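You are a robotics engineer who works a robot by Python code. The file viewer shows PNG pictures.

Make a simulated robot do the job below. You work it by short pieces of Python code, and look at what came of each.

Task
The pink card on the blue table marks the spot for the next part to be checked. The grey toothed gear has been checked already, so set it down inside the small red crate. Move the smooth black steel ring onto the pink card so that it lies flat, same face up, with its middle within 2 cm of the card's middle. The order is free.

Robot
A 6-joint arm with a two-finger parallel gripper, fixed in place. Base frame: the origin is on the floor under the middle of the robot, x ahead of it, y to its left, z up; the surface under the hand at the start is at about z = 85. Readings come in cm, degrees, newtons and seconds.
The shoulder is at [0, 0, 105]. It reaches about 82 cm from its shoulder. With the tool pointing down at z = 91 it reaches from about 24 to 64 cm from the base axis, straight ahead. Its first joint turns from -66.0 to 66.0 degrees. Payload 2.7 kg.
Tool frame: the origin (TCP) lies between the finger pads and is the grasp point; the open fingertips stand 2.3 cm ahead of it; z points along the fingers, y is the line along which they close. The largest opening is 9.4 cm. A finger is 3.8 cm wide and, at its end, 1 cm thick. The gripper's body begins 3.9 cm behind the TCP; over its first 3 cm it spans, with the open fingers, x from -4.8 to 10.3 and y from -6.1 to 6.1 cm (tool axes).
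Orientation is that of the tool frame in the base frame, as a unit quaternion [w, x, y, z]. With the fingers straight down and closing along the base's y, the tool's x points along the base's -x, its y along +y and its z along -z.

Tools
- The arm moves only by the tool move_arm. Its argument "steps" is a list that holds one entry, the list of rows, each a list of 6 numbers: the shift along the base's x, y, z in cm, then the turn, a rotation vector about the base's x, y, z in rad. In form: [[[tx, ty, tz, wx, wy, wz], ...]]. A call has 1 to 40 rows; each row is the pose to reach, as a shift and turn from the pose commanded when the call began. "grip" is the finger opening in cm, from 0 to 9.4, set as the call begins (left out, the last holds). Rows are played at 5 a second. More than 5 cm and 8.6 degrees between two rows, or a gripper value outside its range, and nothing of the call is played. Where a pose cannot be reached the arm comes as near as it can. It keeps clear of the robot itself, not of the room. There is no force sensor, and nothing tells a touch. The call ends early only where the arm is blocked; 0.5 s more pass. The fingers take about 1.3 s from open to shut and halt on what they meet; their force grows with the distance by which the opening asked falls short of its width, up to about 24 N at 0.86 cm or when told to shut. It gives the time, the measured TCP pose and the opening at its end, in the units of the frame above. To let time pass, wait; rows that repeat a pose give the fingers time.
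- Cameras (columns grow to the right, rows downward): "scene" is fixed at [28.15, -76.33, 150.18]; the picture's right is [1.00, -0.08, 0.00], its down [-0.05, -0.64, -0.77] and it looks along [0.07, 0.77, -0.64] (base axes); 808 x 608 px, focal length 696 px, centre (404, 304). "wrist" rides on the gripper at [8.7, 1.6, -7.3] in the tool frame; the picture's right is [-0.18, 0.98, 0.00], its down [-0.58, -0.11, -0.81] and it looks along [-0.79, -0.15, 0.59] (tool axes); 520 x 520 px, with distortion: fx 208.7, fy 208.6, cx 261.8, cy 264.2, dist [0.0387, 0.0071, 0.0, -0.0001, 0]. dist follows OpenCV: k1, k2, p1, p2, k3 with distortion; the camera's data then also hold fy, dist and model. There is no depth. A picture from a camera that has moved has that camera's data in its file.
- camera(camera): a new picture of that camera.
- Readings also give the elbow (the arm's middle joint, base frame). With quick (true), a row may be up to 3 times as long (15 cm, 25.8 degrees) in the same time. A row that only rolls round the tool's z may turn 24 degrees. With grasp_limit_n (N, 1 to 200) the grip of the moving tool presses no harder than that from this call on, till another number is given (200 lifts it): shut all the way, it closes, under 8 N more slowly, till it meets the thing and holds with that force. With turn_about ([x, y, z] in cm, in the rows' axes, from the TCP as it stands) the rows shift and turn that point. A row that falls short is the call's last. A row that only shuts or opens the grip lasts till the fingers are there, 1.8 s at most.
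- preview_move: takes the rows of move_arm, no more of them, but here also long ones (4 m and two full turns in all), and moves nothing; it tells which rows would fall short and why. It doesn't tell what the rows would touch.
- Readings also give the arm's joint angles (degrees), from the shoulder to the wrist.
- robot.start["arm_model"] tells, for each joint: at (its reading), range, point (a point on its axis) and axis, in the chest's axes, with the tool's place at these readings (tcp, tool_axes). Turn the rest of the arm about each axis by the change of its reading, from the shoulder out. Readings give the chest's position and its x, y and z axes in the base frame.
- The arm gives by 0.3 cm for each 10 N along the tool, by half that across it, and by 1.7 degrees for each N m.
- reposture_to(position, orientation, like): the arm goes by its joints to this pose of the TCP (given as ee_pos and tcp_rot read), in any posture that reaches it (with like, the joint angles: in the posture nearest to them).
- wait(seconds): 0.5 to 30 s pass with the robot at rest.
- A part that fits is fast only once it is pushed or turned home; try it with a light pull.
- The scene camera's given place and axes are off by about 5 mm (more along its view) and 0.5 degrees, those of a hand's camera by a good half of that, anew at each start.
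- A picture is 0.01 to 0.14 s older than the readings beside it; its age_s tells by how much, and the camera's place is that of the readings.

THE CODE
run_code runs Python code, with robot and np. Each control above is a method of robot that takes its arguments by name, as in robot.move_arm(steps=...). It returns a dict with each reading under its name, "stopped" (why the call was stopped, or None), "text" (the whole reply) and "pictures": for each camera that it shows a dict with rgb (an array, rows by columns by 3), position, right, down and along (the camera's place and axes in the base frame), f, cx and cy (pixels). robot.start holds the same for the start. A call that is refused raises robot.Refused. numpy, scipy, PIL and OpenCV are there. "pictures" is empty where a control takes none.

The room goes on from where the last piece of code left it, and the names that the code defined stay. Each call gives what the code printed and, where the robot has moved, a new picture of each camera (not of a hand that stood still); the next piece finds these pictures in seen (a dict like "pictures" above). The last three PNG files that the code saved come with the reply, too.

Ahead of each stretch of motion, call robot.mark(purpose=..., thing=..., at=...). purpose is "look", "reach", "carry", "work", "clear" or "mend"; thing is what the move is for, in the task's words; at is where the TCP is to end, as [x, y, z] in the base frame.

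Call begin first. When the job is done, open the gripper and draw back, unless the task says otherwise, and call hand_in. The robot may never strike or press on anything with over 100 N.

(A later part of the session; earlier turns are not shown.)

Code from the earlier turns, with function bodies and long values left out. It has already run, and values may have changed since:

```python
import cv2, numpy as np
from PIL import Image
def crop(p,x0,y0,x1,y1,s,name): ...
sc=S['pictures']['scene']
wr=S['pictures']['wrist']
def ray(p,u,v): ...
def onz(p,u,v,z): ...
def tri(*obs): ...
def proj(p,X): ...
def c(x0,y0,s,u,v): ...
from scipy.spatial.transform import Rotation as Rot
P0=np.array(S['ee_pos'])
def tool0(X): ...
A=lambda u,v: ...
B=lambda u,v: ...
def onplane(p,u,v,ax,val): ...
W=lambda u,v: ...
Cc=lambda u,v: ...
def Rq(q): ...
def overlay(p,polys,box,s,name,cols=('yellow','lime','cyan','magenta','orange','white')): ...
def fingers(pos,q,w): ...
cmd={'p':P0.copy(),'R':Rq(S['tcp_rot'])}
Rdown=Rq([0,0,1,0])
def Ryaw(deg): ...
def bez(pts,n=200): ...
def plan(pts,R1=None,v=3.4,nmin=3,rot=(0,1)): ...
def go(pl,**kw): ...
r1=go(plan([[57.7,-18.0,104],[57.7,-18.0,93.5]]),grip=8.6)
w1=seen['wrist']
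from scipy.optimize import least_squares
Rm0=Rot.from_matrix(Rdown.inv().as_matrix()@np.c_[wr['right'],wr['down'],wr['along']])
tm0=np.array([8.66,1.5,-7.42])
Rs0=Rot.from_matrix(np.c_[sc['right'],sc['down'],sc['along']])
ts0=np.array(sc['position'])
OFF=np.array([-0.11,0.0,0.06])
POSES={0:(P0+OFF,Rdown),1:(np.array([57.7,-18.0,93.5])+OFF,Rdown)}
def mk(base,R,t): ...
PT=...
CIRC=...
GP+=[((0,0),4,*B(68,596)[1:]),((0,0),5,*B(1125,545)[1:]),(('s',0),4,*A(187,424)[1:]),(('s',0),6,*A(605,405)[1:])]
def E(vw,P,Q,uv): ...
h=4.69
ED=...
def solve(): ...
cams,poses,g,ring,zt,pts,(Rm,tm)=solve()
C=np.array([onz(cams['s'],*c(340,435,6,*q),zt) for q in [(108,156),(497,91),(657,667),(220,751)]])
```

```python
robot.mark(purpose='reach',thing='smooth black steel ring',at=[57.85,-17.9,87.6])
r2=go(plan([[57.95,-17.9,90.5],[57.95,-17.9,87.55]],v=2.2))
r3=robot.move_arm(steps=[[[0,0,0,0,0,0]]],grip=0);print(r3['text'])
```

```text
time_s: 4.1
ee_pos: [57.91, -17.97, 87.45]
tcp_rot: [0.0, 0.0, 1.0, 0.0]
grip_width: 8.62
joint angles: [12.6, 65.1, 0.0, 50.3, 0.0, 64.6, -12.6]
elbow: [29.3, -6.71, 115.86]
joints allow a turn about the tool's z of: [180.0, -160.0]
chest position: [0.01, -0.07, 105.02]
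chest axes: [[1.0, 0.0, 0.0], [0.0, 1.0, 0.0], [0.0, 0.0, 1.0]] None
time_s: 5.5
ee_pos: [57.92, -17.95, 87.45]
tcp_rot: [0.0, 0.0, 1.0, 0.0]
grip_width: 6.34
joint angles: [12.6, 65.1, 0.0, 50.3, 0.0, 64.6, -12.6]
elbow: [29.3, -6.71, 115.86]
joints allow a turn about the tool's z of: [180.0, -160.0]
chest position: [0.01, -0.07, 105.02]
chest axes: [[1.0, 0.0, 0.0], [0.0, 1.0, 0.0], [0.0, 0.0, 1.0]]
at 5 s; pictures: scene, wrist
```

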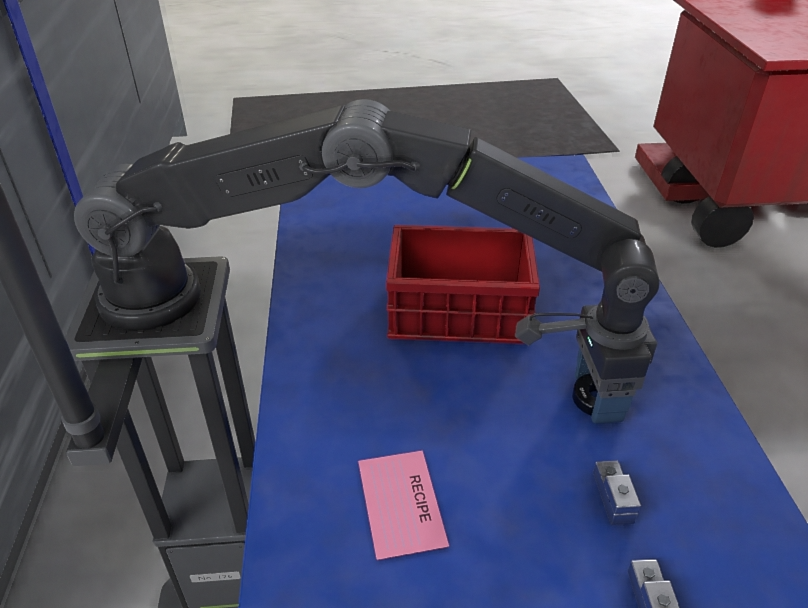

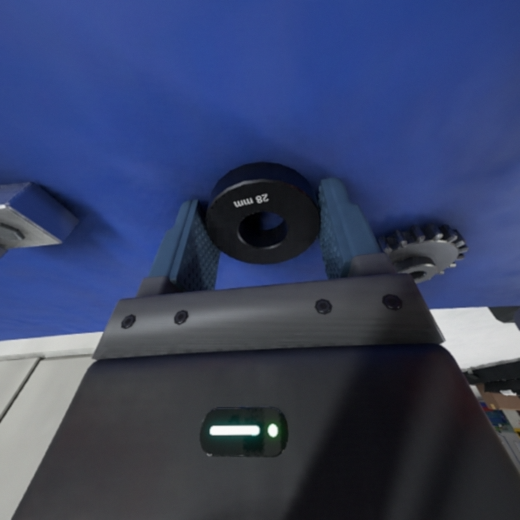

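```python
w2=seen['wrist'];s2=seen['scene']
robot.mark(purpose='carry',thing='smooth black steel ring',at=[31.8,-30.95,87.6])
r4=go(plan([[57.95,-17.9,97],[50,-20,97],[31.85,-30.95,99],[31.85,-30.95,90.0]],v=3.4))
```

```text
time_s: 9.2
ee_pos: [31.64, -30.97, 90.12]
tcp_rot: [0.0, -0.001, 1.0, 0.0]
grip_width: 6.34
joint angles: [38.0, 35.4, 0.0, 103.4, 0.0, 41.2, -38.1]
elbow: [16.21, -13.04, 129.35]
joints allow a turn about the tool's z of: [210.0, -130.0]
chest position: [0.01, -0.07, 105.02]
chest axes: [[1.0, 0.0, 0.0], [0.0, 1.0, 0.0], [0.0, 0.0, 1.0]] None
at 9 s; pictures: scene, wrist
```

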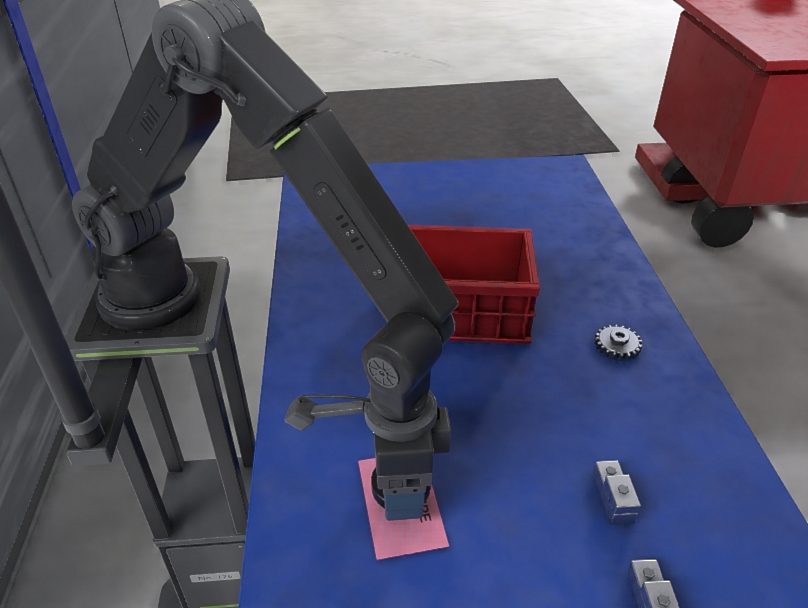

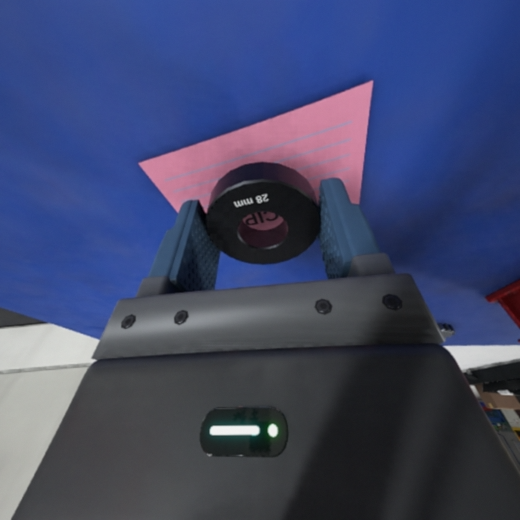

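```python
w4=seen['wrist'];s4=seen['scene']
POSES[4]=(cmd['p']+OFF,Rdown)
PT['T_c1']=[('s',*c(340,435,6,108,156)),(4,373.3,80)]
PT['T_c4']=[('s',*c(340,435,6,220,751)),(4,137.5,162.5)]
cams,poses,g,ring,zt,pts,(Rm,tm)=solve()
C=np.array([onz(cams['s'],*c(340,435,6,*q),zt) for q in [(108,156),(497,91),(657,667),(220,751)]]);print(C.round(2),C.mean(0))
print(poses[4][0])
```

```text
rms 0.5 max 2.3 scene [-0.03 -0.14 -0.08] [0.04 0.51 0.14] wrist [-0.02 -0.41 -0.32] [ 8.21  1.41 -7.18]
g [ 2.57  3.89  2.13 -4.7   2.55  4.59 -5.73] ring [ 57.9  -17.87  86.4    3.13] table 85.06 +- 0.12
b1 [ 54.08 -28.91  86.74]
b2 [ 56.51 -28.9   86.76]
b3 [ 54.01 -31.91  88.17]
b4 [ 56.46 -31.92  88.18]
b5 [ 56.42 -35.83  88.23]
bolt1 [ 55.28 -30.4   87.09]
bolt2 [ 55.2  -33.85  88.52]
hub [63.59 -8.39 86.84]
gear [63.64 -8.35 85.8 ]
rimNR [51.5  -7.18 95.29]
T_foot [51.85 -7.06 85.05]
rib [51.77 -7.02 90.21]
T_b [ 54.02 -28.96  85.03]
text [ 55.74 -18.03  86.48]
T_c1 [ 27.36 -25.22  85.06]
T_c4 [ 28.77 -37.84  85.06]
[[ 27.32 -25.21  85.06]
 [ 34.96 -24.28  85.06]
 [ 36.39 -36.88  85.06]
 [ 28.79 -37.82  85.06]] [ 31.86569728 -31.04498189  85.05571638]
[ 31.72215389 -30.92432666  90.04492819]
at 9 s; pictures: none, as the robot has not moved
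```

```python
robot.mark(purpose='carry',thing='smooth black steel ring',at=[31.85,-31.05,87.6])
r5=go(plan([[31.95,-31.05,87.53]],v=1.2,nmin=4))
robot.mark(purpose='clear',thing='smooth black steel ring',at=[31.85,-31.05,87.6])
r6=robot.move_arm(steps=[[[0,0,0,0,0,0]]],grip=7.8);print(r6['text'])
pl=plan([[31.95,-31.05,101],[40,-30,99],[61,-17,101],[63.65,-8.4,98],[63.65,-8.4,92.0]],Ryaw(30),v=3.8,rot=(0.2,0.9))
print(pl[1].round(1));print(robot.preview_move(steps=[pl[0].tolist()])['text'])
```

```text
time_s: 10.3
ee_pos: [31.86, -31.09, 87.86]
tcp_rot: [0.0, -0.001, 1.0, 0.0]
grip_width: 6.34
joint angles: [38.1, 38.5, 0.0, 103.1, 0.1, 38.5, -38.2]
elbow: [17.56, -13.53, 128.27]
joints allow a turn about the tool's z of: [210.0, -130.0]
chest position: [0.01, -0.07, 105.02]
chest axes: [[1.0, 0.0, 0.0], [0.0, 1.0, 0.0], [0.0, 0.0, 1.0]] None
time_s: 11.0
ee_pos: [31.71, -31.06, 87.63]
tcp_rot: [0.0, -0.001, 1.0, 0.0]
grip_width: 7.83
joint angles: [38.1, 38.7, 0.0, 103.0, 0.0, 38.2, -38.2]
elbow: [17.51, -13.83, 128.04]
joints allow a turn about the tool's z of: [210.0, -130.0]
chest position: [0.01, -0.07, 105.02]
chest axes: [[1.0, 0.0, 0.0], [0.0, 1.0, 0.0], [0.0, 0.0, 1.0]]
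[[ 32.  -31.   87.9]
 [ 32.  -31.   88.9]
 [ 32.2 -31.   90.5]
 [ 32.7 -30.9  92.6]
 [ 33.9 -30.5  94.8]
 [ 36.  -29.7  96.6]
 [ 38.7 -28.4  97.9]
 [ 41.8 -26.9  98.6]
 [ 44.9 -25.1  99. ]
 [ 48.  -23.1  99.2]
 [ 51.  -21.   99.2]
 [ 53.9 -18.8  99. ]
 [ 56.5 -16.6  98.6]
 [ 58.9 -14.5  98.1]
 [ 60.8 -12.4  97.3]
 [ 62.3 -10.6  96.2]
 [ 63.2  -9.3  94.8]
 [ 63.6  -8.6  93.4]
 [ 63.6  -8.4  92.4]
 [ 63.6  -8.4  92. ]]
every row is in reach
at 11 s; pictures: scene, wrist
```

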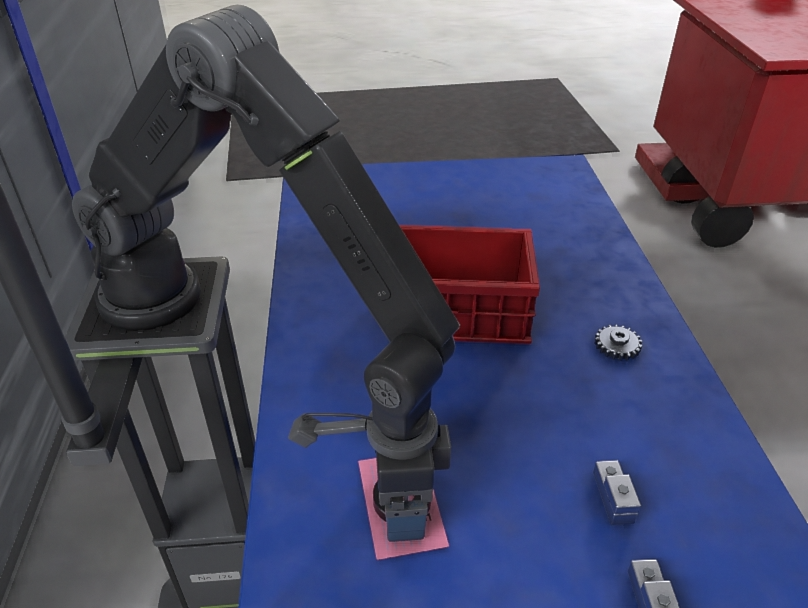

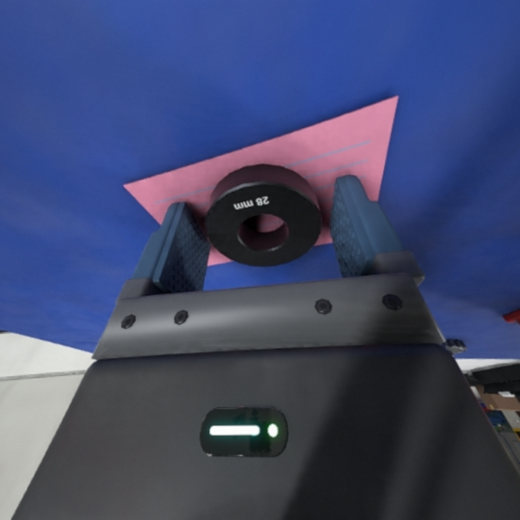

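```python
w6=seen['wrist'];s6=seen['scene'];p6=cmd['p'].copy()
robot.mark(purpose='reach',thing='grey toothed gear',at=[63.6,-8.4,88.2])
r7=go(pl)
```

```text
time_s: 15.3
ee_pos: [63.57, -8.38, 92.04]
tcp_rot: [-0.002, -0.258, 0.966, 0.001]
grip_width: 7.83
joint angles: [3.2, 77.0, 0.0, 18.4, 0.0, 84.8, -33.0]
elbow: [32.03, -1.69, 109.42]
joints allow a turn about the tool's z of: [200.0, -140.0]
chest position: [0.01, -0.07, 105.02]
chest axes: [[1.0, 0.0, 0.0], [0.0, 1.0, 0.0], [0.0, 0.0, 1.0]] None
at 15 s; pictures: scene, wrist
```

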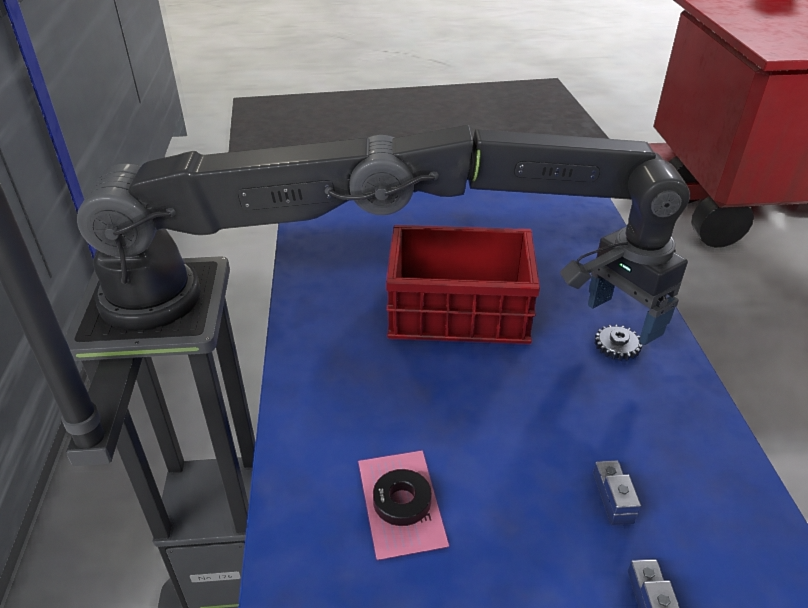

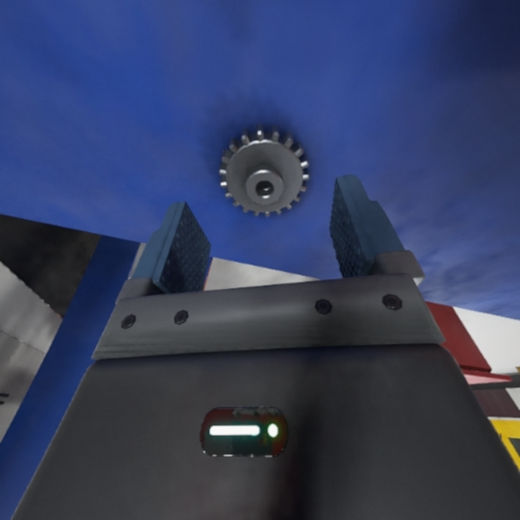

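```python
w7=seen['wrist'];s7=seen['scene']
crop(w7,210,120,320,230,8,'a.png')
crop(s7,380,218,550,350,6,'b.png')
crop(s7,555,225,700,370,6,'c.png')
```

```text
at 15 s; pictures: a.png, b.png, c.png
```

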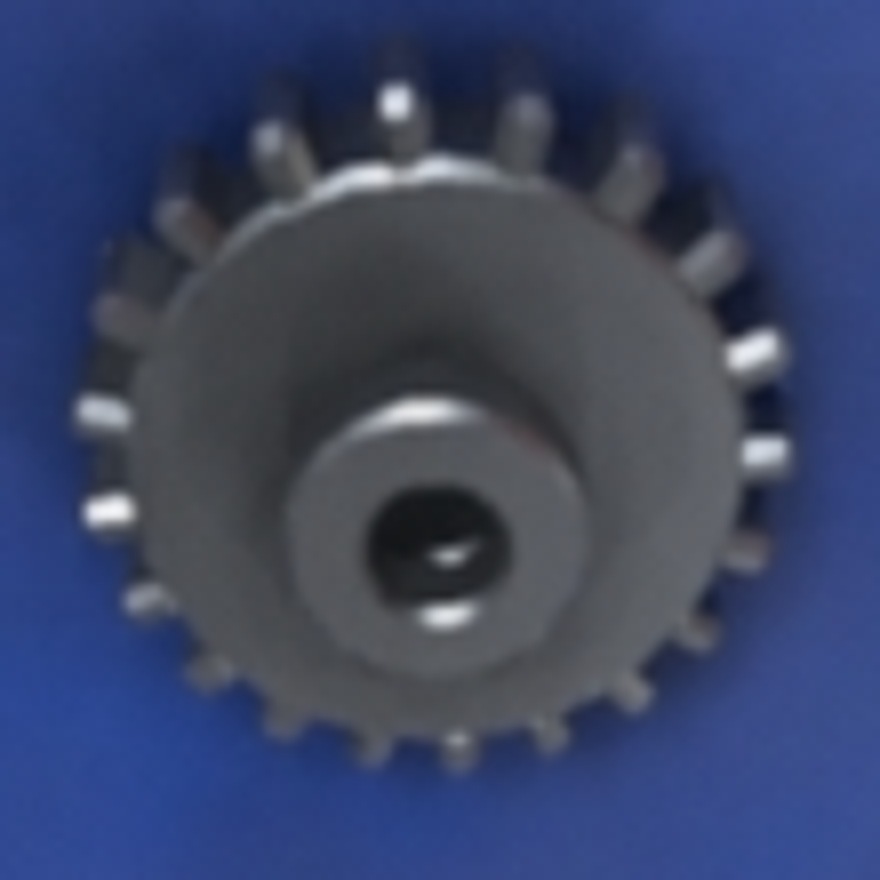

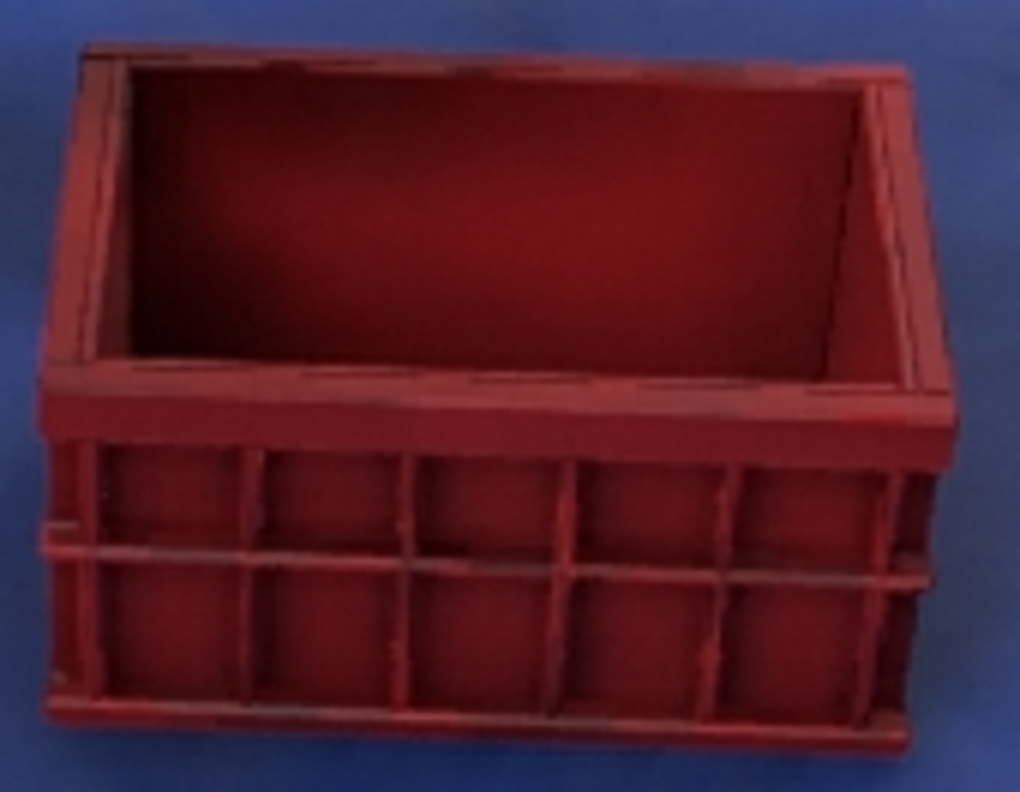

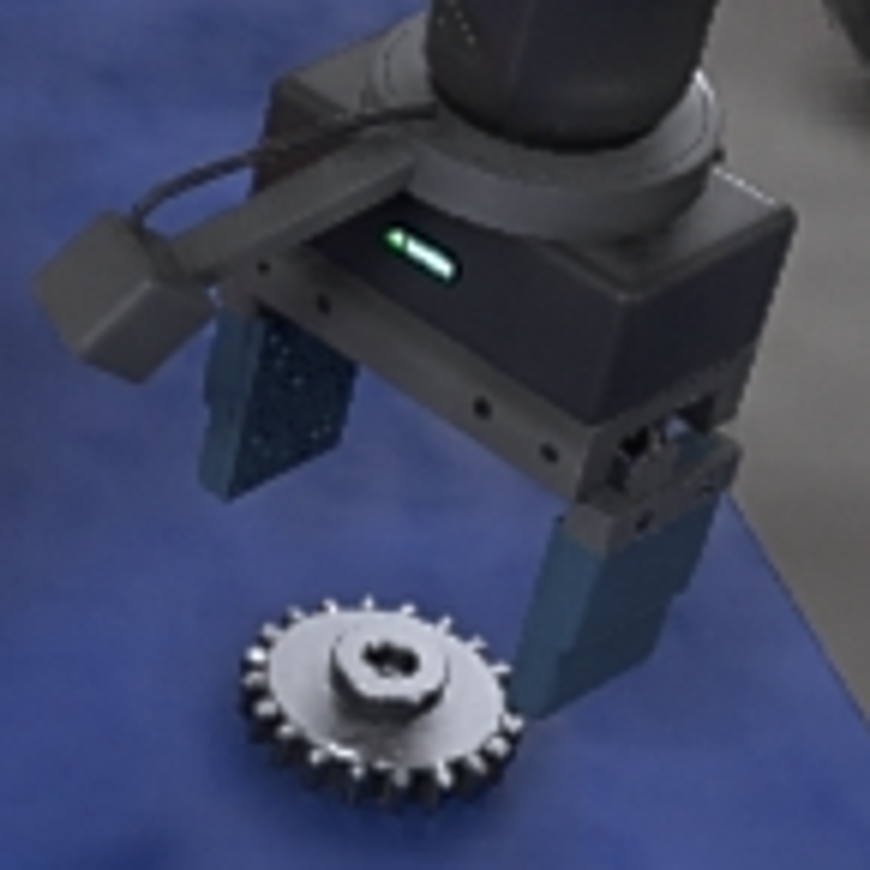

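```python
POSES[7]=(cmd['p']+OFF+[0,0,-0.03],Ryaw(30))
G7=lambda u,v:c(210,120,8,u,v); S7=lambda u,v:c(555,225,6,u,v); K7=lambda u,v:c(380,218,6,u,v)
PT['hub'].append((7,*G7(439,553)))
for k,q in enumerate([(548,452),(483,407),(323,303),(263,267)]): GP.append((('s',7),k,*S7(*q)))
h7=7.83/2
ED+=[E(('s',7),[1,h7,2.3],[-1,h7,2.3],S7(283,475)),E(('s',7),[1,-h7-1,2.3],[-1,-h7-1,2.3],S7(600,686))]
PT['rimFR']=[('s',*K7(908,68)),(0,*c(290,0,4,602,644))]
PT['inNR']=[('s',*K7(902,387)),(0,*c(290,0,4,160,627))]
PT['inFR']=[('s',*K7(863,93)),(0,*c(290,0,4,590,602))]
cams,poses,g,ring,zt,pts,(Rm,tm)=solve()
def fitcirc(obs,x0):
    def f(x): 
        r=[]
        for v,u,w in obs:
            X=onz(cams[v],u,w,x[2]);r.append((np.linalg.norm(X[:2]-x[:2])-x[3])/(np.linalg.norm(X-cams[v]['position'])/cams[v]['f']))
        return r
    o=least_squares(f,x0);return o.x.round(2),np.std(o.fun).round(2)
gs=lambda u,v:('s',*c(560,310,8,u,v))
print('face',fitcirc([(7,*G7(*q)) for q in [(130,460),(175,295),(330,180),(560,185),(690,290),(742,440),(690,610),(590,700),(420,738),(250,685),(160,580)]]+[gs(*q) for q in [(318,215),(360,155),(450,133),(560,165),(632,262),(590,325),(490,342),(370,300)]],[63.6,-8.4,85.8,2.5]))
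print('hub',fitcirc([(7,*G7(*q)) for q in [(285,520),(330,432),(430,398),(540,440),(592,540),(545,640),(440,682),(330,632)]]+[gs(*q) for q in [(402,190),(470,147),(556,205),(490,254)]],[63.6,-8.4,86.8,1.2]))
zr=95.28
I=np.array([onz(cams['s'],*K7(*q),zr) for q in [(99,358),(902,387),(863,93),(130,68)]]);print(I.round(2),I.mean(0))
O=np.array([onz(cams['s'],*K7(*q),zr) for q in [(40,385),(955,418),(908,68),(84,43)]]);print(O.round(2),O.mean(0))
for M in (I,O): print([ (np.linalg.norm(M[(i+1)%4]-M[i]).round(2),np.degrees(np.arctan2(*(M[(i+1)%4]-M[i])[1::-1])).round(1)) for i in range(4)])
print('floor',[onz(cams[0],*c(290,0,4,465,465),z).round(2) for z in (85,85.5,86)])
print('camera corners',[(poses[7][1].inv().apply(onz(cams['s'],*S7(*q),92+zz)-poses[7][0])).round(2) for q,zz in [((137,382),6.3),((137,382),6.8),((80,355),8),((35,290),8)]])
```

```text
rms 0.49 max 2.4 scene [ 0.08 -0.1  -0.03] [0.09 0.41 0.06] wrist [-0.03 -0.35 -0.38] [ 8.23  1.4  -7.2 ]
g [ 2.58  3.89  2.13 -4.71  2.55  4.61 -5.74] ring [ 57.85 -17.84  86.43   3.13] table 85.08 +- 0.11
b1 [ 54.05 -28.88  86.75]
b2 [ 56.48 -28.87  86.77]
b3 [ 53.99 -31.89  88.18]
b4 [ 56.44 -31.89  88.19]
b5 [ 56.4  -35.81  88.23]
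bolt1 [ 55.25 -30.38  87.1 ]
bolt2 [ 55.18 -33.83  88.52]
hub [63.6  -8.29 86.83]
gear [63.59 -8.31 85.82]
rimNR [51.45 -7.16 95.32]
T_foot [51.8  -7.03 85.08]
rib [51.71 -7.   90.24]
T_b [ 53.99 -28.93  85.05]
text [ 55.69 -18.    86.5 ]
T_c1 [ 27.33 -25.21  85.09]
T_c4 [ 28.75 -37.83  85.09]
rimFR [53.83  6.67 94.63]
inNR [50.86 -5.64 94.57]
inFR [52.55  5.84 94.52]
face (array([63.67, -8.29, 85.92,  2.66]), np.float64(0.28))
hub (array([63.63, -8.29, 86.76,  1.31]), np.float64(0.48))
[[33.43 -4.09 95.28]
 [50.57 -6.55 95.28]
 [52.19  4.69 95.28]
 [35.03  7.18 95.28]] [42.80453312  0.30893467 95.28      ]
[[32.09 -4.94 95.28]
 [51.45 -7.7  95.28]
 [53.49  5.65 95.28]
 [34.02  8.35 95.28]] [42.76331182  0.3409842  95.28      ]
[(np.float64(17.31), np.float64(-8.2)), (np.float64(11.35), np.float64(81.8)), (np.float64(17.34), np.float64(171.7)), (np.float64(11.38), np.float64(-98.1))]
[(np.float64(19.55), np.float64(-8.1)), (np.float64(13.51), np.float64(81.3)), (np.float64(19.65), np.float64(172.1)), (np.float64(13.43), np.float64(-98.3))]
floor [array([52.72,  6.16, 85.  ]), array([52.49,  5.9 , 85.5 ]), array([52.26,  5.65, 86.  ])]
camera corners [array([ 9.4 ,  1.27, -6.27]), array([ 9.93,  0.86, -6.77]), array([11.49,  1.13, -7.97]), array([10.7 ,  3.16, -7.97])]
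at 15 s; pictures: none, as the robot has not moved
```

```python
print(poses[7][0])
PT.pop('rimNR')
robot.mark(purpose='reach',thing='grey toothed gear',at=[63.63,-8.3,88.3])
r8=go(plan([[63.7,-8.3,90.5],[63.7,-8.3,88.3]],v=1.3,nmin=5),grip=4.2)
r9=robot.move_arm(steps=[[[0,0,0,0,0,0]]],grip=0);print(r9['text'])
```

```text
[63.5489643  -8.42884981 92.02546676]
time_s: 16.6
ee_pos: [63.68, -8.4, 88.4]
tcp_rot: [-0.001, -0.258, 0.966, 0.0]
grip_width: 4.21
joint angles: [3.1, 78.8, 0.0, 21.1, 0.0, 80.1, -32.9]
elbow: [31.82, -1.99, 108.3]
joints allow a turn about the tool's z of: [200.0, -140.0]
chest position: [0.01, -0.07, 105.02]
chest axes: [[1.0, 0.0, 0.0], [0.0, 1.0, 0.0], [0.0, 0.0, 1.0]] None
time_s: 17.7
ee_pos: [63.67, -8.4, 88.4]
tcp_rot: [-0.001, -0.258, 0.966, 0.0]
grip_width: 2.39
joint angles: [3.1, 78.7, 0.0, 21.3, 0.0, 80.0, -32.9]
elbow: [31.86, -2.18, 108.45]
joints allow a turn about the tool's z of: [200.0, -140.0]
chest position: [0.01, -0.07, 105.02]
chest axes: [[1.0, 0.0, 0.0], [0.0, 1.0, 0.0], [0.0, 0.0, 1.0]]
at 18 s; pictures: scene, wrist
```

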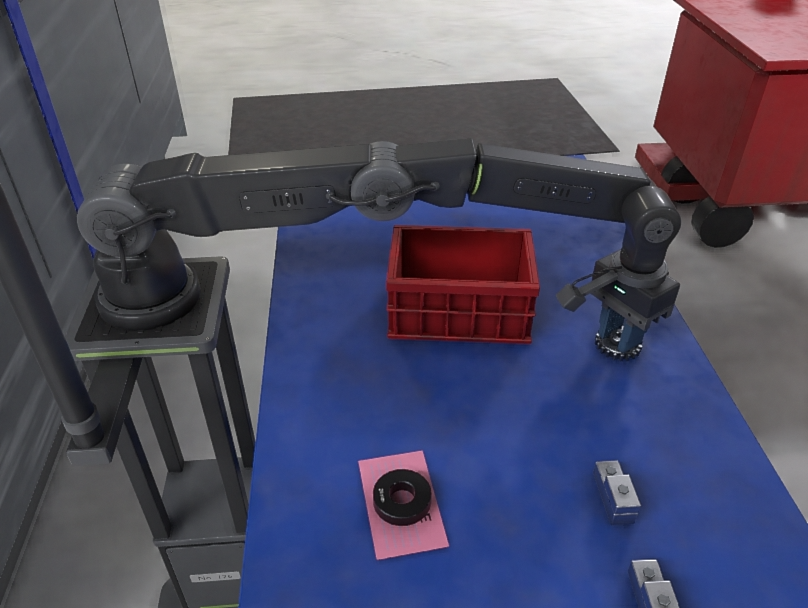

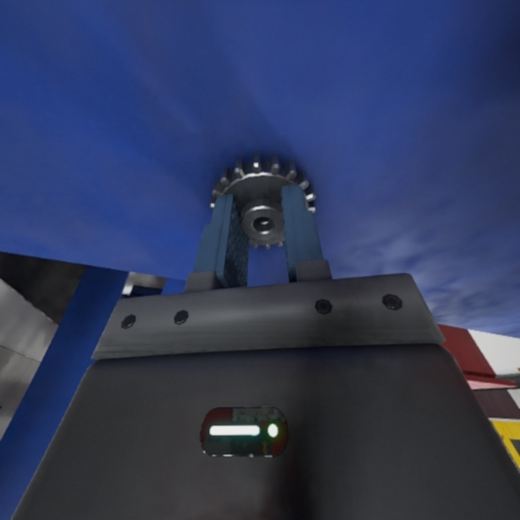

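```python
w9=seen['wrist'];s9=seen['scene']
cams,poses,g,ring,zt,pts,(Rm,tm)=solve()
I=np.array([onz(cams['s'],*K7(*q),94.56) for q in [(99,358),(902,387),(863,93),(130,68)]]);cc=I.mean(0);print(I.round(2),cc)
ax=np.array([np.cos(np.radians(-8.2)),np.sin(np.radians(-8.2)),0]);ay=np.array([-ax[1],ax[0],0])
T=cc+2.5*ax-OFF;print(T)
pl=plan([[63.7,-8.3,100],[62,-8,104],[52,-3,105],[T[0],T[1],107],[T[0],T[1],95.5]],Ryaw(-8.2),v=3.0,rot=(0.2,0.8))
print(pl[1].round(1));print(robot.preview_move(steps=[pl[0].tolist()])['text'])
```

```text
rms 0.47 max 2.4 scene [ 0.09 -0.1  -0.04] [0.08 0.4  0.05] wrist [-0.03 -0.34 -0.38] [ 8.23  1.4  -7.2 ]
g [ 2.58  3.9   2.13 -4.71  2.55  4.61 -5.74] ring [ 57.85 -17.84  86.42   3.13] table 85.08 +- 0.11
b1 [ 54.04 -28.88  86.75]
b2 [ 56.47 -28.87  86.77]
b3 [ 53.98 -31.89  88.17]
b4 [ 56.43 -31.9   88.19]
b5 [ 56.39 -35.81  88.23]
bolt1 [ 55.25 -30.38  87.1 ]
bolt2 [ 55.17 -33.83  88.52]
hub [63.6  -8.29 86.83]
gear [63.58 -8.31 85.82]
T_foot [51.79 -7.03 85.07]
rib [51.71 -7.   90.24]
T_b [ 53.98 -28.93  85.05]
text [ 55.69 -18.    86.5 ]
T_c1 [ 27.33 -25.21  85.08]
T_c4 [ 28.75 -37.83  85.08]
rimFR [53.83  6.68 94.62]
inNR [50.85 -5.64 94.56]
inFR [52.55  5.85 94.51]
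[[33.5  -3.14 94.56]
 [50.86 -5.64 94.56]
 [52.51  5.75 94.56]
 [35.13  8.28 94.56]] [42.99730638  1.31253836 94.56      ]
[45.58174695  0.95596602 94.5       ]
[[ 63.7  -8.3  88.6]
 [ 63.7  -8.3  89.4]
 [ 63.7  -8.3  90.7]
 [ 63.6  -8.3  92.5]
 [ 63.3  -8.2  94.5]
 [ 62.8  -8.   96.8]
 [ 61.7  -7.5  99.2]
 [ 60.1  -6.8 101.2]
 [ 57.9  -5.7 102.7]
 [ 55.4  -4.5 103.6]
 [ 53.   -3.2 104. ]
 [ 50.5  -1.9 103.9]
 [ 48.4  -0.7 103. ]
 [ 46.9   0.2 101.5]
 [ 46.1   0.7  99.6]
 [ 45.7   0.9  97.9]
 [ 45.6   0.9  96.6]
 [ 45.6   1.   95.8]
 [ 45.6   1.   95.5]]
every row is in reach
at 18 s; pictures: scene, wrist
```

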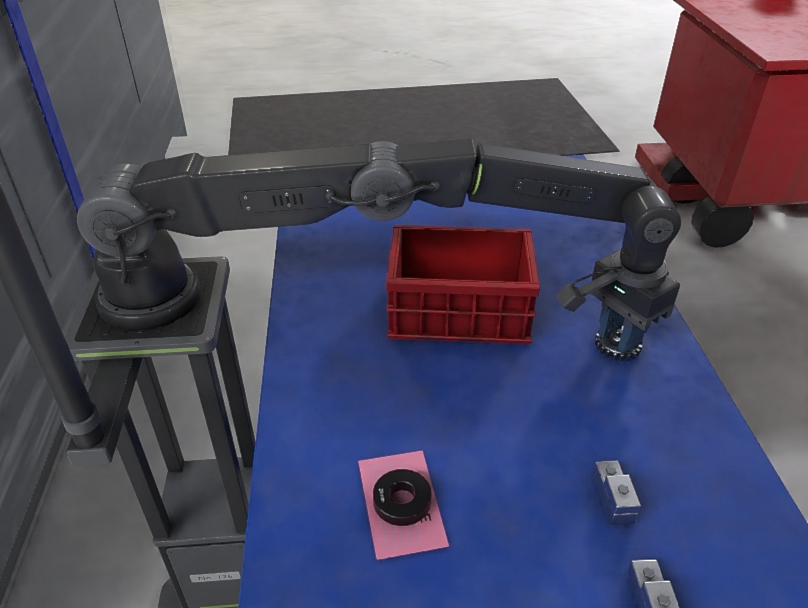

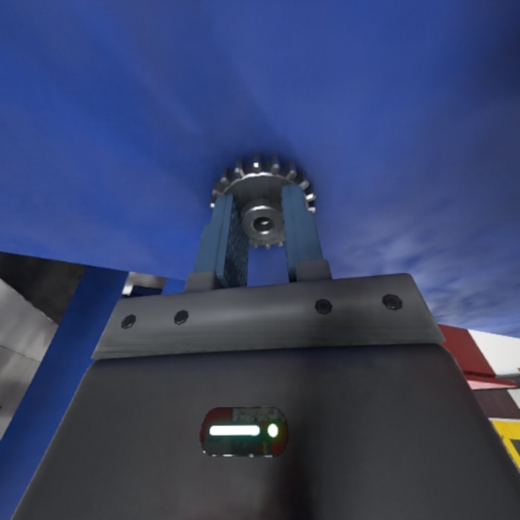

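```python
pl=plan([[63.7,-8.3,100],[62,-8,103],[52,-3,103],[T[0],T[1],106],[T[0],T[1],95.0]],Ryaw(-8.2),v=3.0,rot=(0.2,0.8))
robot.mark(purpose='carry',thing='grey toothed gear',at=[45.5,0.95,88.7])
r10=go(pl)
```

```text
time_s: 21.6
ee_pos: [45.61, 0.9, 95.01]
tcp_rot: [-0.002, 0.071, 0.997, -0.002]
grip_width: 2.21
joint angles: [-7.5, 31.3, 0.0, 99.1, -0.2, 49.8, 15.8]
elbow: [18.85, 2.64, 130.8]
joints allow a turn about the tool's z of: [150.0, -180.0]
chest position: [0.01, -0.07, 105.02]
chest axes: [[1.0, 0.0, 0.0], [0.0, 1.0, 0.0], [0.0, 0.0, 1.0]] None
at 22 s; pictures: scene, wrist
```

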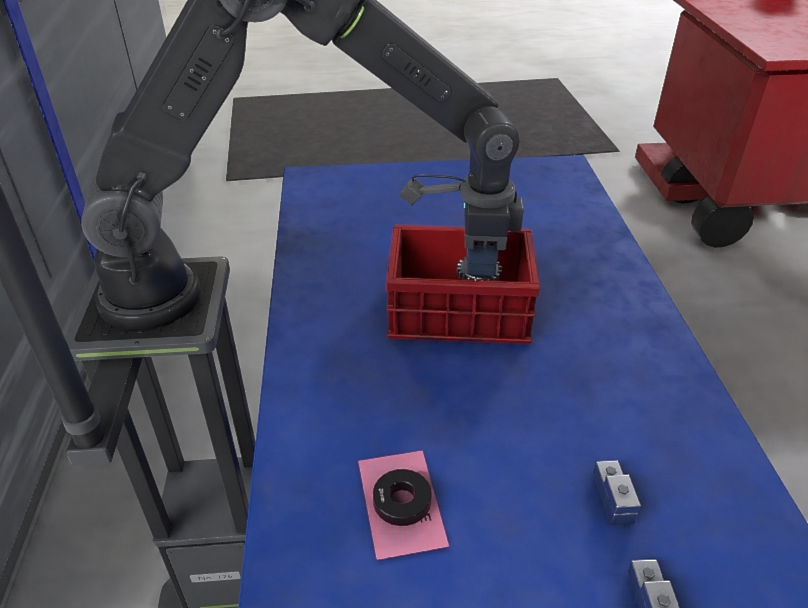

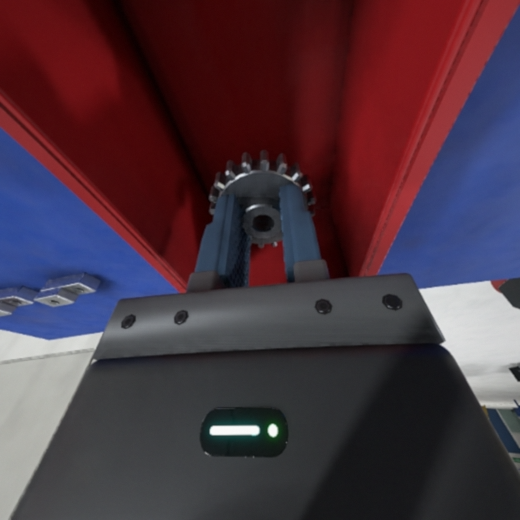

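```python
w10=seen['wrist'];s10=seen['scene']
a=np.hstack([w9['rgb'][140:260,200:325],w10['rgb'][140:260,200:325]]);Image.fromarray(a).resize((1500,720),Image.BICUBIC).save('a.png')
p10=cmd['p']+OFF;R10=cmd['R']
cw=mk(w10,R10*Rm,p10+R10.apply(tm))
rim=np.r_[I,I[:1]];flo=rim.copy();flo[:,2]=85.5
def seg(P,Q): return np.linspace(P,Q,6)
cwb=dict(cw);cwb['rgb']=(255*(w10['rgb']/255.)**0.6).astype(np.uint8)
overlay(cwb,[seg(rim[0]+3*ax,rim[1]),seg(rim[3]+3*ax,rim[2]),seg(rim[1],rim[2]),flo],(0,0,520,320),2,'b.png')
cs=dict(cams['s']);cs['rgb']=s10['rgb']
crop(s10,385,165,550,300,6,'c.png')
```

```text
at 22 s; pictures: a.png, b.png, c.png
```

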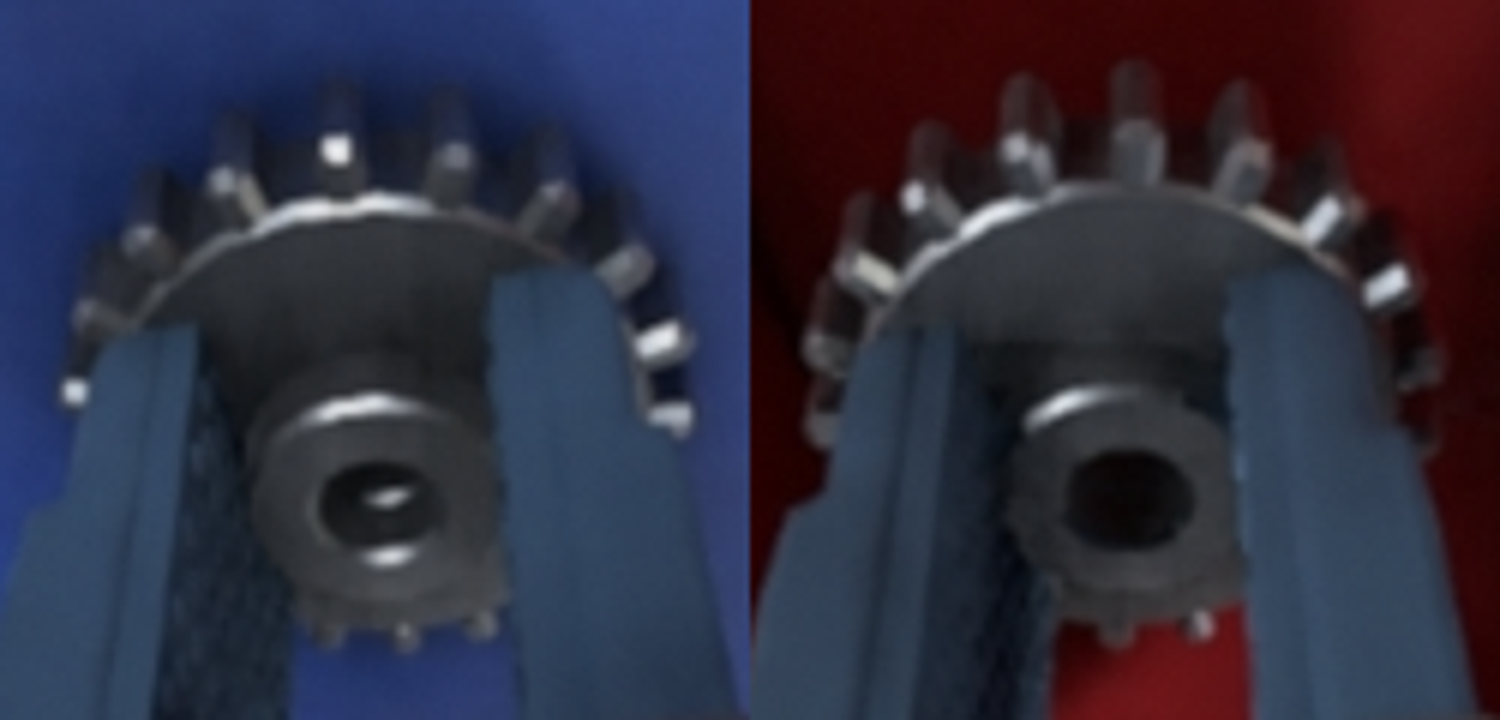

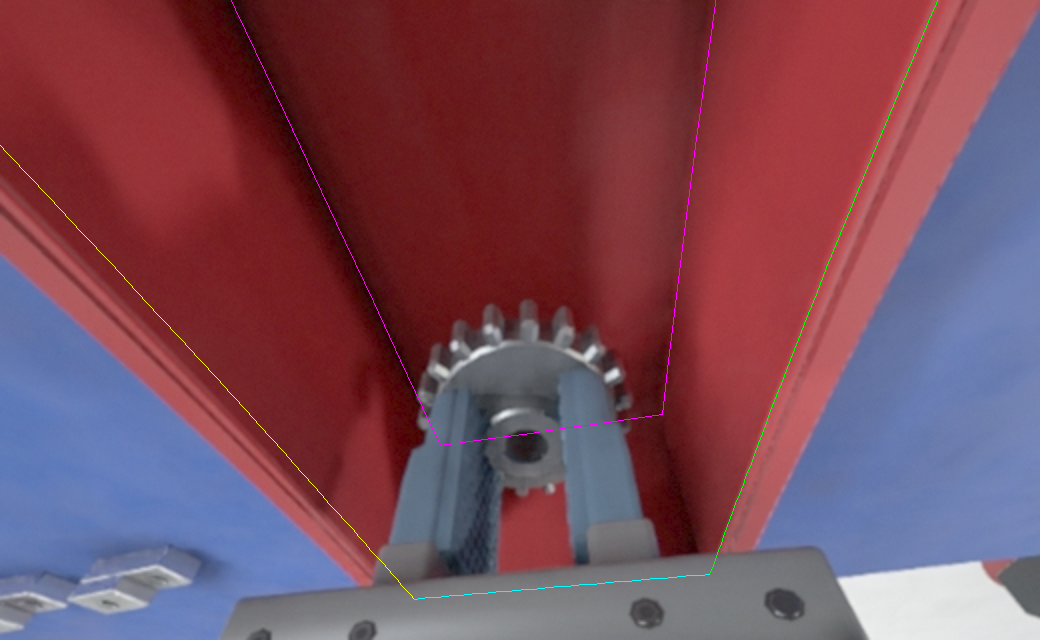

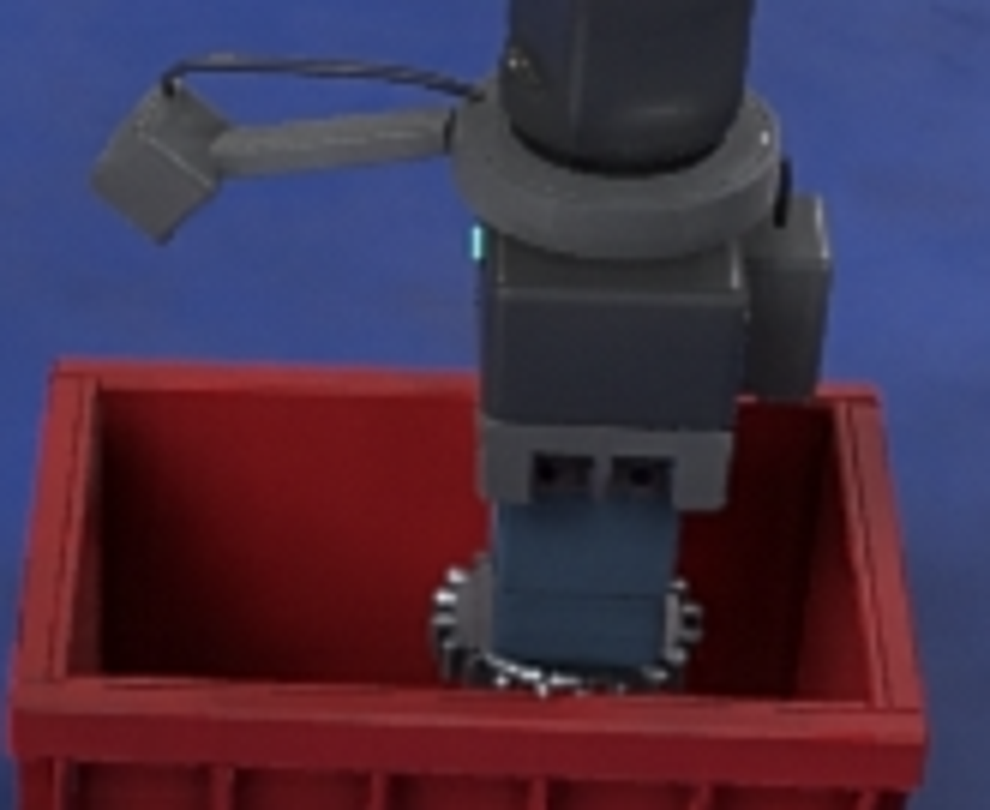

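```python
f=lambda u,v,z:R10.inv().apply(onz(cw,u,v,z)-p10).round(2)
print('left inner',f(0,88,94.56),f(100,188,94.56),'left outer',f(0,127,94.56),f(175,288,94.56))
print('right inner',f(465,0,94.56),f(385,197,94.56),'right outer',f(519,6,94.56),f(378,273,94.56))
im=w10['rgb'].astype(float)
for v in (20,60,100,140):
    row=cv2.GaussianBlur(im[...,0],(0,0),1.5)[v]
    ul=80+np.argmin(row[80:225]);ur=315+np.argmin(row[315:370])
    print(v,ul,ur,[ (f(ul,v,z)[1],f(ur,v,z)[1]) for z in (85.2,85.5,85.8)])
Image.fromarray(cwb['rgb'][0:300,0:220]).resize((880,1200),Image.BICUBIC).save('a.png')
Image.fromarray(cwb['rgb'][0:300,300:520]).resize((880,1200),Image.BICUBIC).save('b.png')
```

```text
left inner [ 7.27 -6.14  0.5 ] [ 4.18 -6.05  0.5 ] left outer [ 6.49 -7.28  0.5 ] [-4.06 -7.32  0.5 ]
right inner [6.73 5.69 0.5 ] [1.67 5.62 0.5 ] right outer [6.35 6.87 0.5 ] [-4.59  6.91  0.5 ]
20 124 348 [(np.float64(-5.94), np.float64(5.5)), (np.float64(-5.81), np.float64(5.43)), (np.float64(-5.68), np.float64(5.35))]
60 143 343 [(np.float64(-5.94), np.float64(5.49)), (np.float64(-5.81), np.float64(5.41)), (np.float64(-5.68), np.float64(5.34))]
100 162 339 [(np.float64(-5.94), np.float64(5.52)), (np.float64(-5.81), np.float64(5.45)), (np.float64(-5.68), np.float64(5.38))]
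140 181 334 [(np.float64(-5.92), np.float64(5.48)), (np.float64(-5.79), np.float64(5.4)), (np.float64(-5.66), np.float64(5.33))]
at 22 s; pictures: a.png, b.png
```

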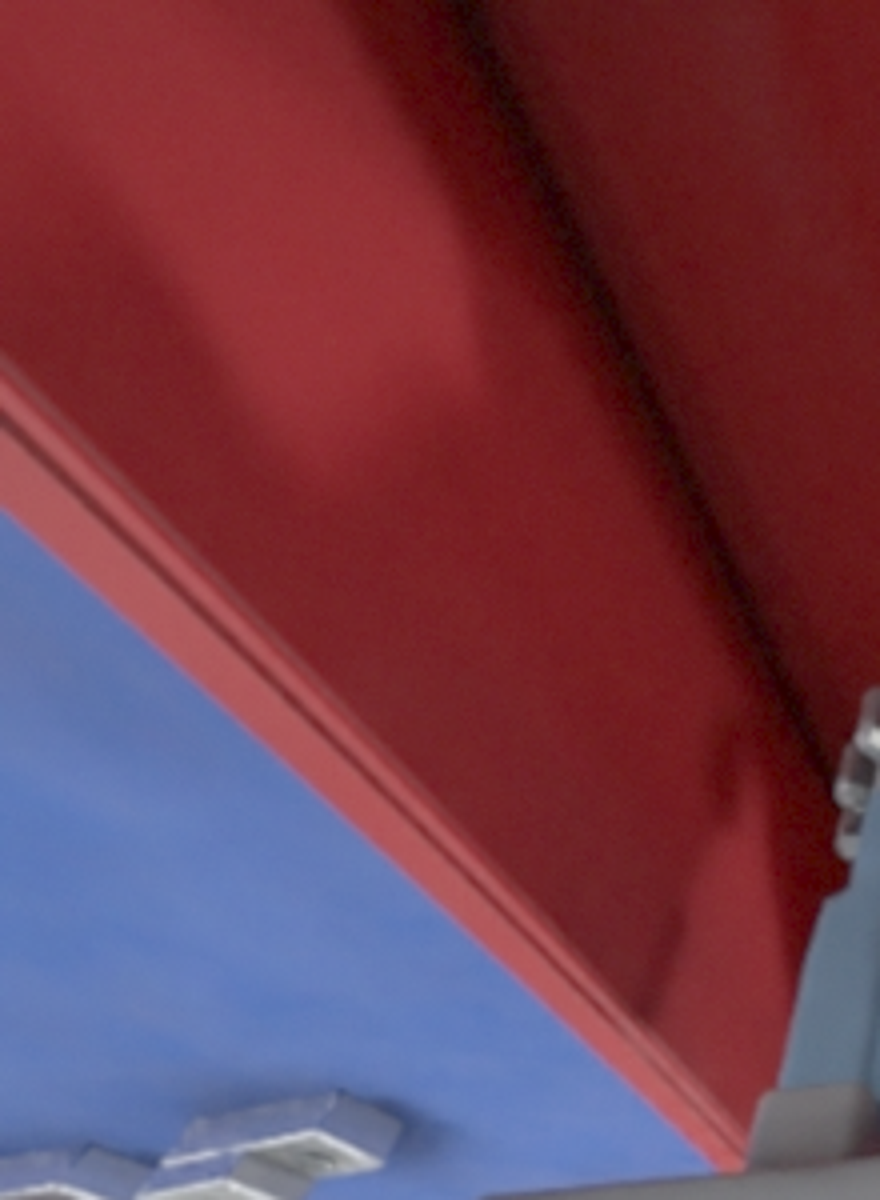

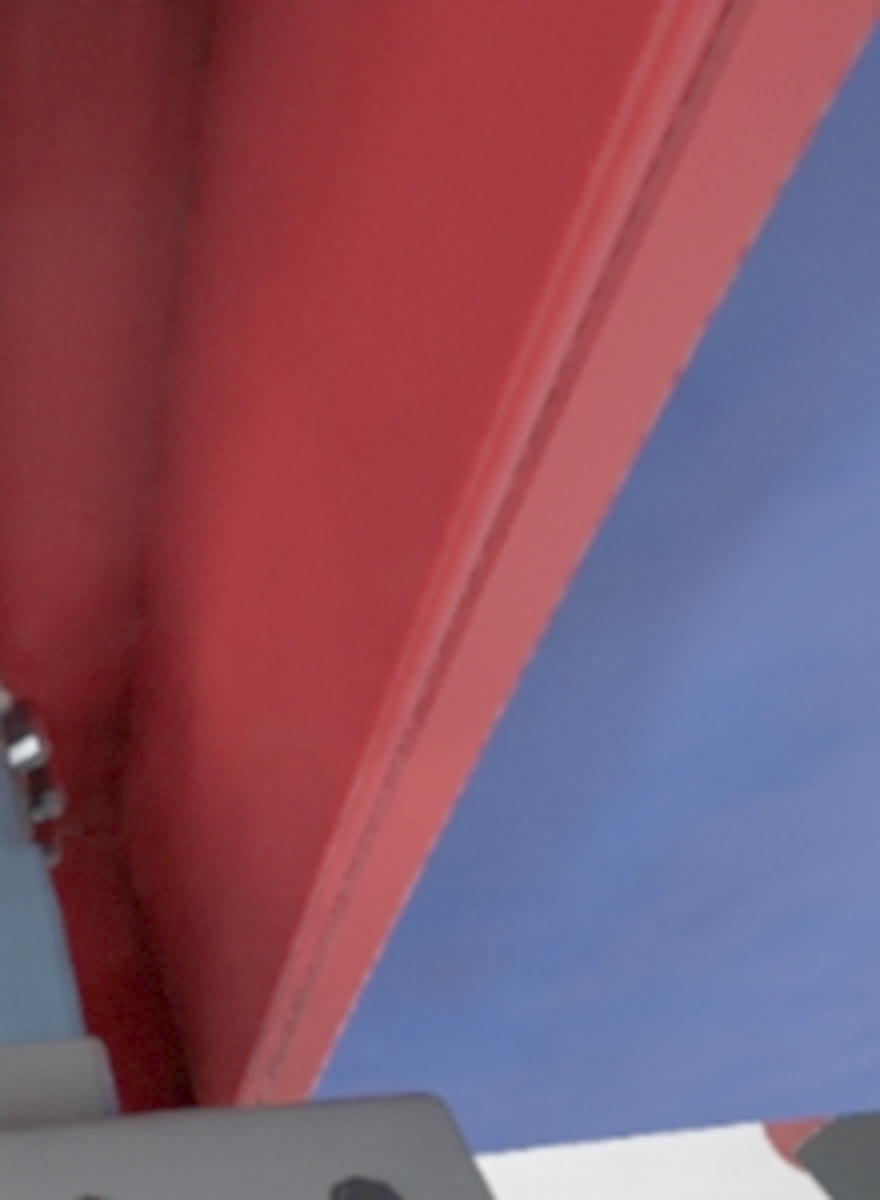

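```python
Tg=cmd['p']-0.2*ay
robot.mark(purpose='carry',thing='grey toothed gear',at=[45.45,0.75,88.65])
r11=go(plan([[Tg[0],Tg[1],93.5],[Tg[0],Tg[1],92],[Tg[0],Tg[1],88.6]],v=1.4))
```

```text
time_s: 23.2
ee_pos: [45.57, 0.74, 89.02]
tcp_rot: [-0.002, 0.071, 0.998, 0.0]
grip_width: 2.21
joint angles: [-7.0, 38.3, 0.0, 100.3, 0.1, 41.6, 15.1]
elbow: [22.1, 2.89, 128.79]
joints allow a turn about the tool's z of: [150.0, -180.0]
chest position: [-0.0, -0.07, 105.02]
chest axes: [[1.0, 0.0, 0.0001], [0.0, 1.0, 0.0], [-0.0001, 0.0, 1.0]] None
at 23 s; pictures: scene, wrist
```

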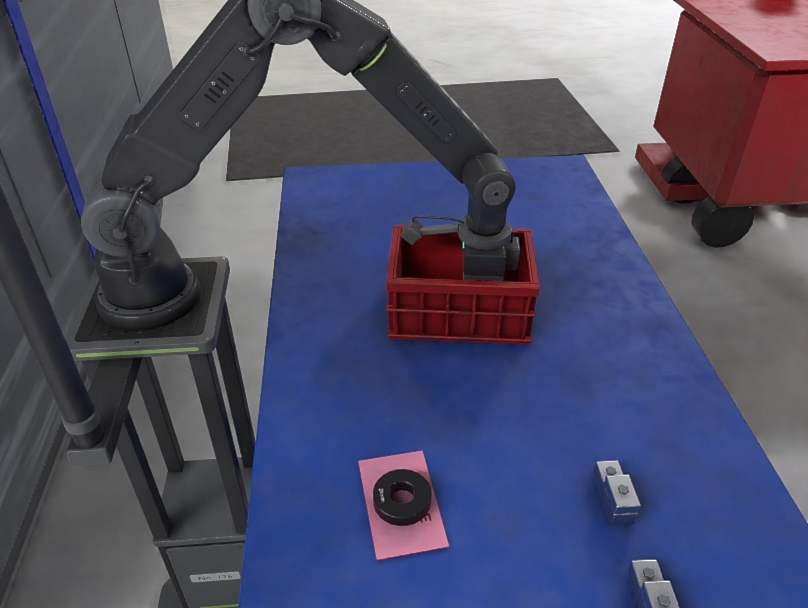

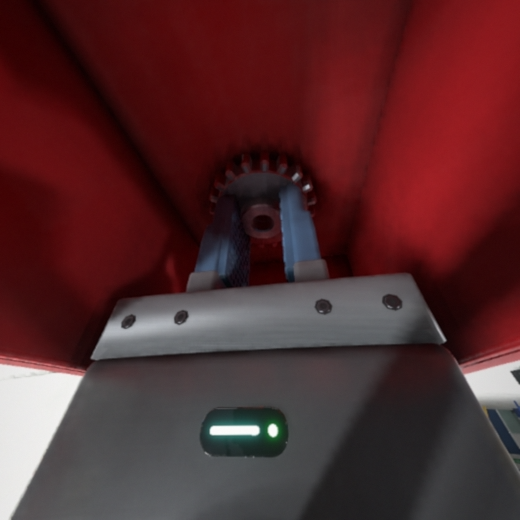

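```python
robot.mark(purpose='clear',thing='grey toothed gear',at=[44.0,0.9,106.0])
r12=robot.move_arm(steps=[[[0,0,0.12,0,0,0],[0,0,0.22,0,0,0],[0,0,0.3,0,0,0]]],grip=4.4);print(r12['text'])
cmd['p']=cmd['p']+[0,0,0.3]
if r12['grip_width']>3.2:
    p=cmd['p']
    r13=go(plan([p+[0,0,8],p+[0,0,13],[44.0,0.95,106.0]],v=3.0))
```

```text
time_s: 24.0
ee_pos: [45.47, 0.81, 88.98]
tcp_rot: [-0.001, 0.071, 0.998, 0.0]
grip_width: 4.43
joint angles: [-7.0, 38.2, 0.0, 100.6, 0.1, 41.4, 15.1]
elbow: [21.69, 2.61, 128.32]
joints allow a turn about the tool's z of: [150.0, -180.0]
chest position: [0.01, -0.07, 105.02]
chest axes: [[1.0, 0.0, 0.0], [0.0, 1.0, 0.0], [0.0, 0.0, 1.0]]
time_s: 26.0
ee_pos: [43.88, 0.95, 106.14]
tcp_rot: [-0.002, 0.071, 0.998, 0.0]
grip_width: 4.42
joint angles: [-7.6, 19.7, 0.0, 95.1, 0.0, 65.4, 15.7]
elbow: [13.33, 1.9, 134.13]
joints allow a turn about the tool's z of: [150.0, -180.0]
chest position: [0.01, -0.07, 105.02]
chest axes: [[1.0, 0.0, 0.0], [0.0, 1.0, 0.0], [0.0, 0.0, 1.0]] None
at 26 s; pictures: scene, wrist
```

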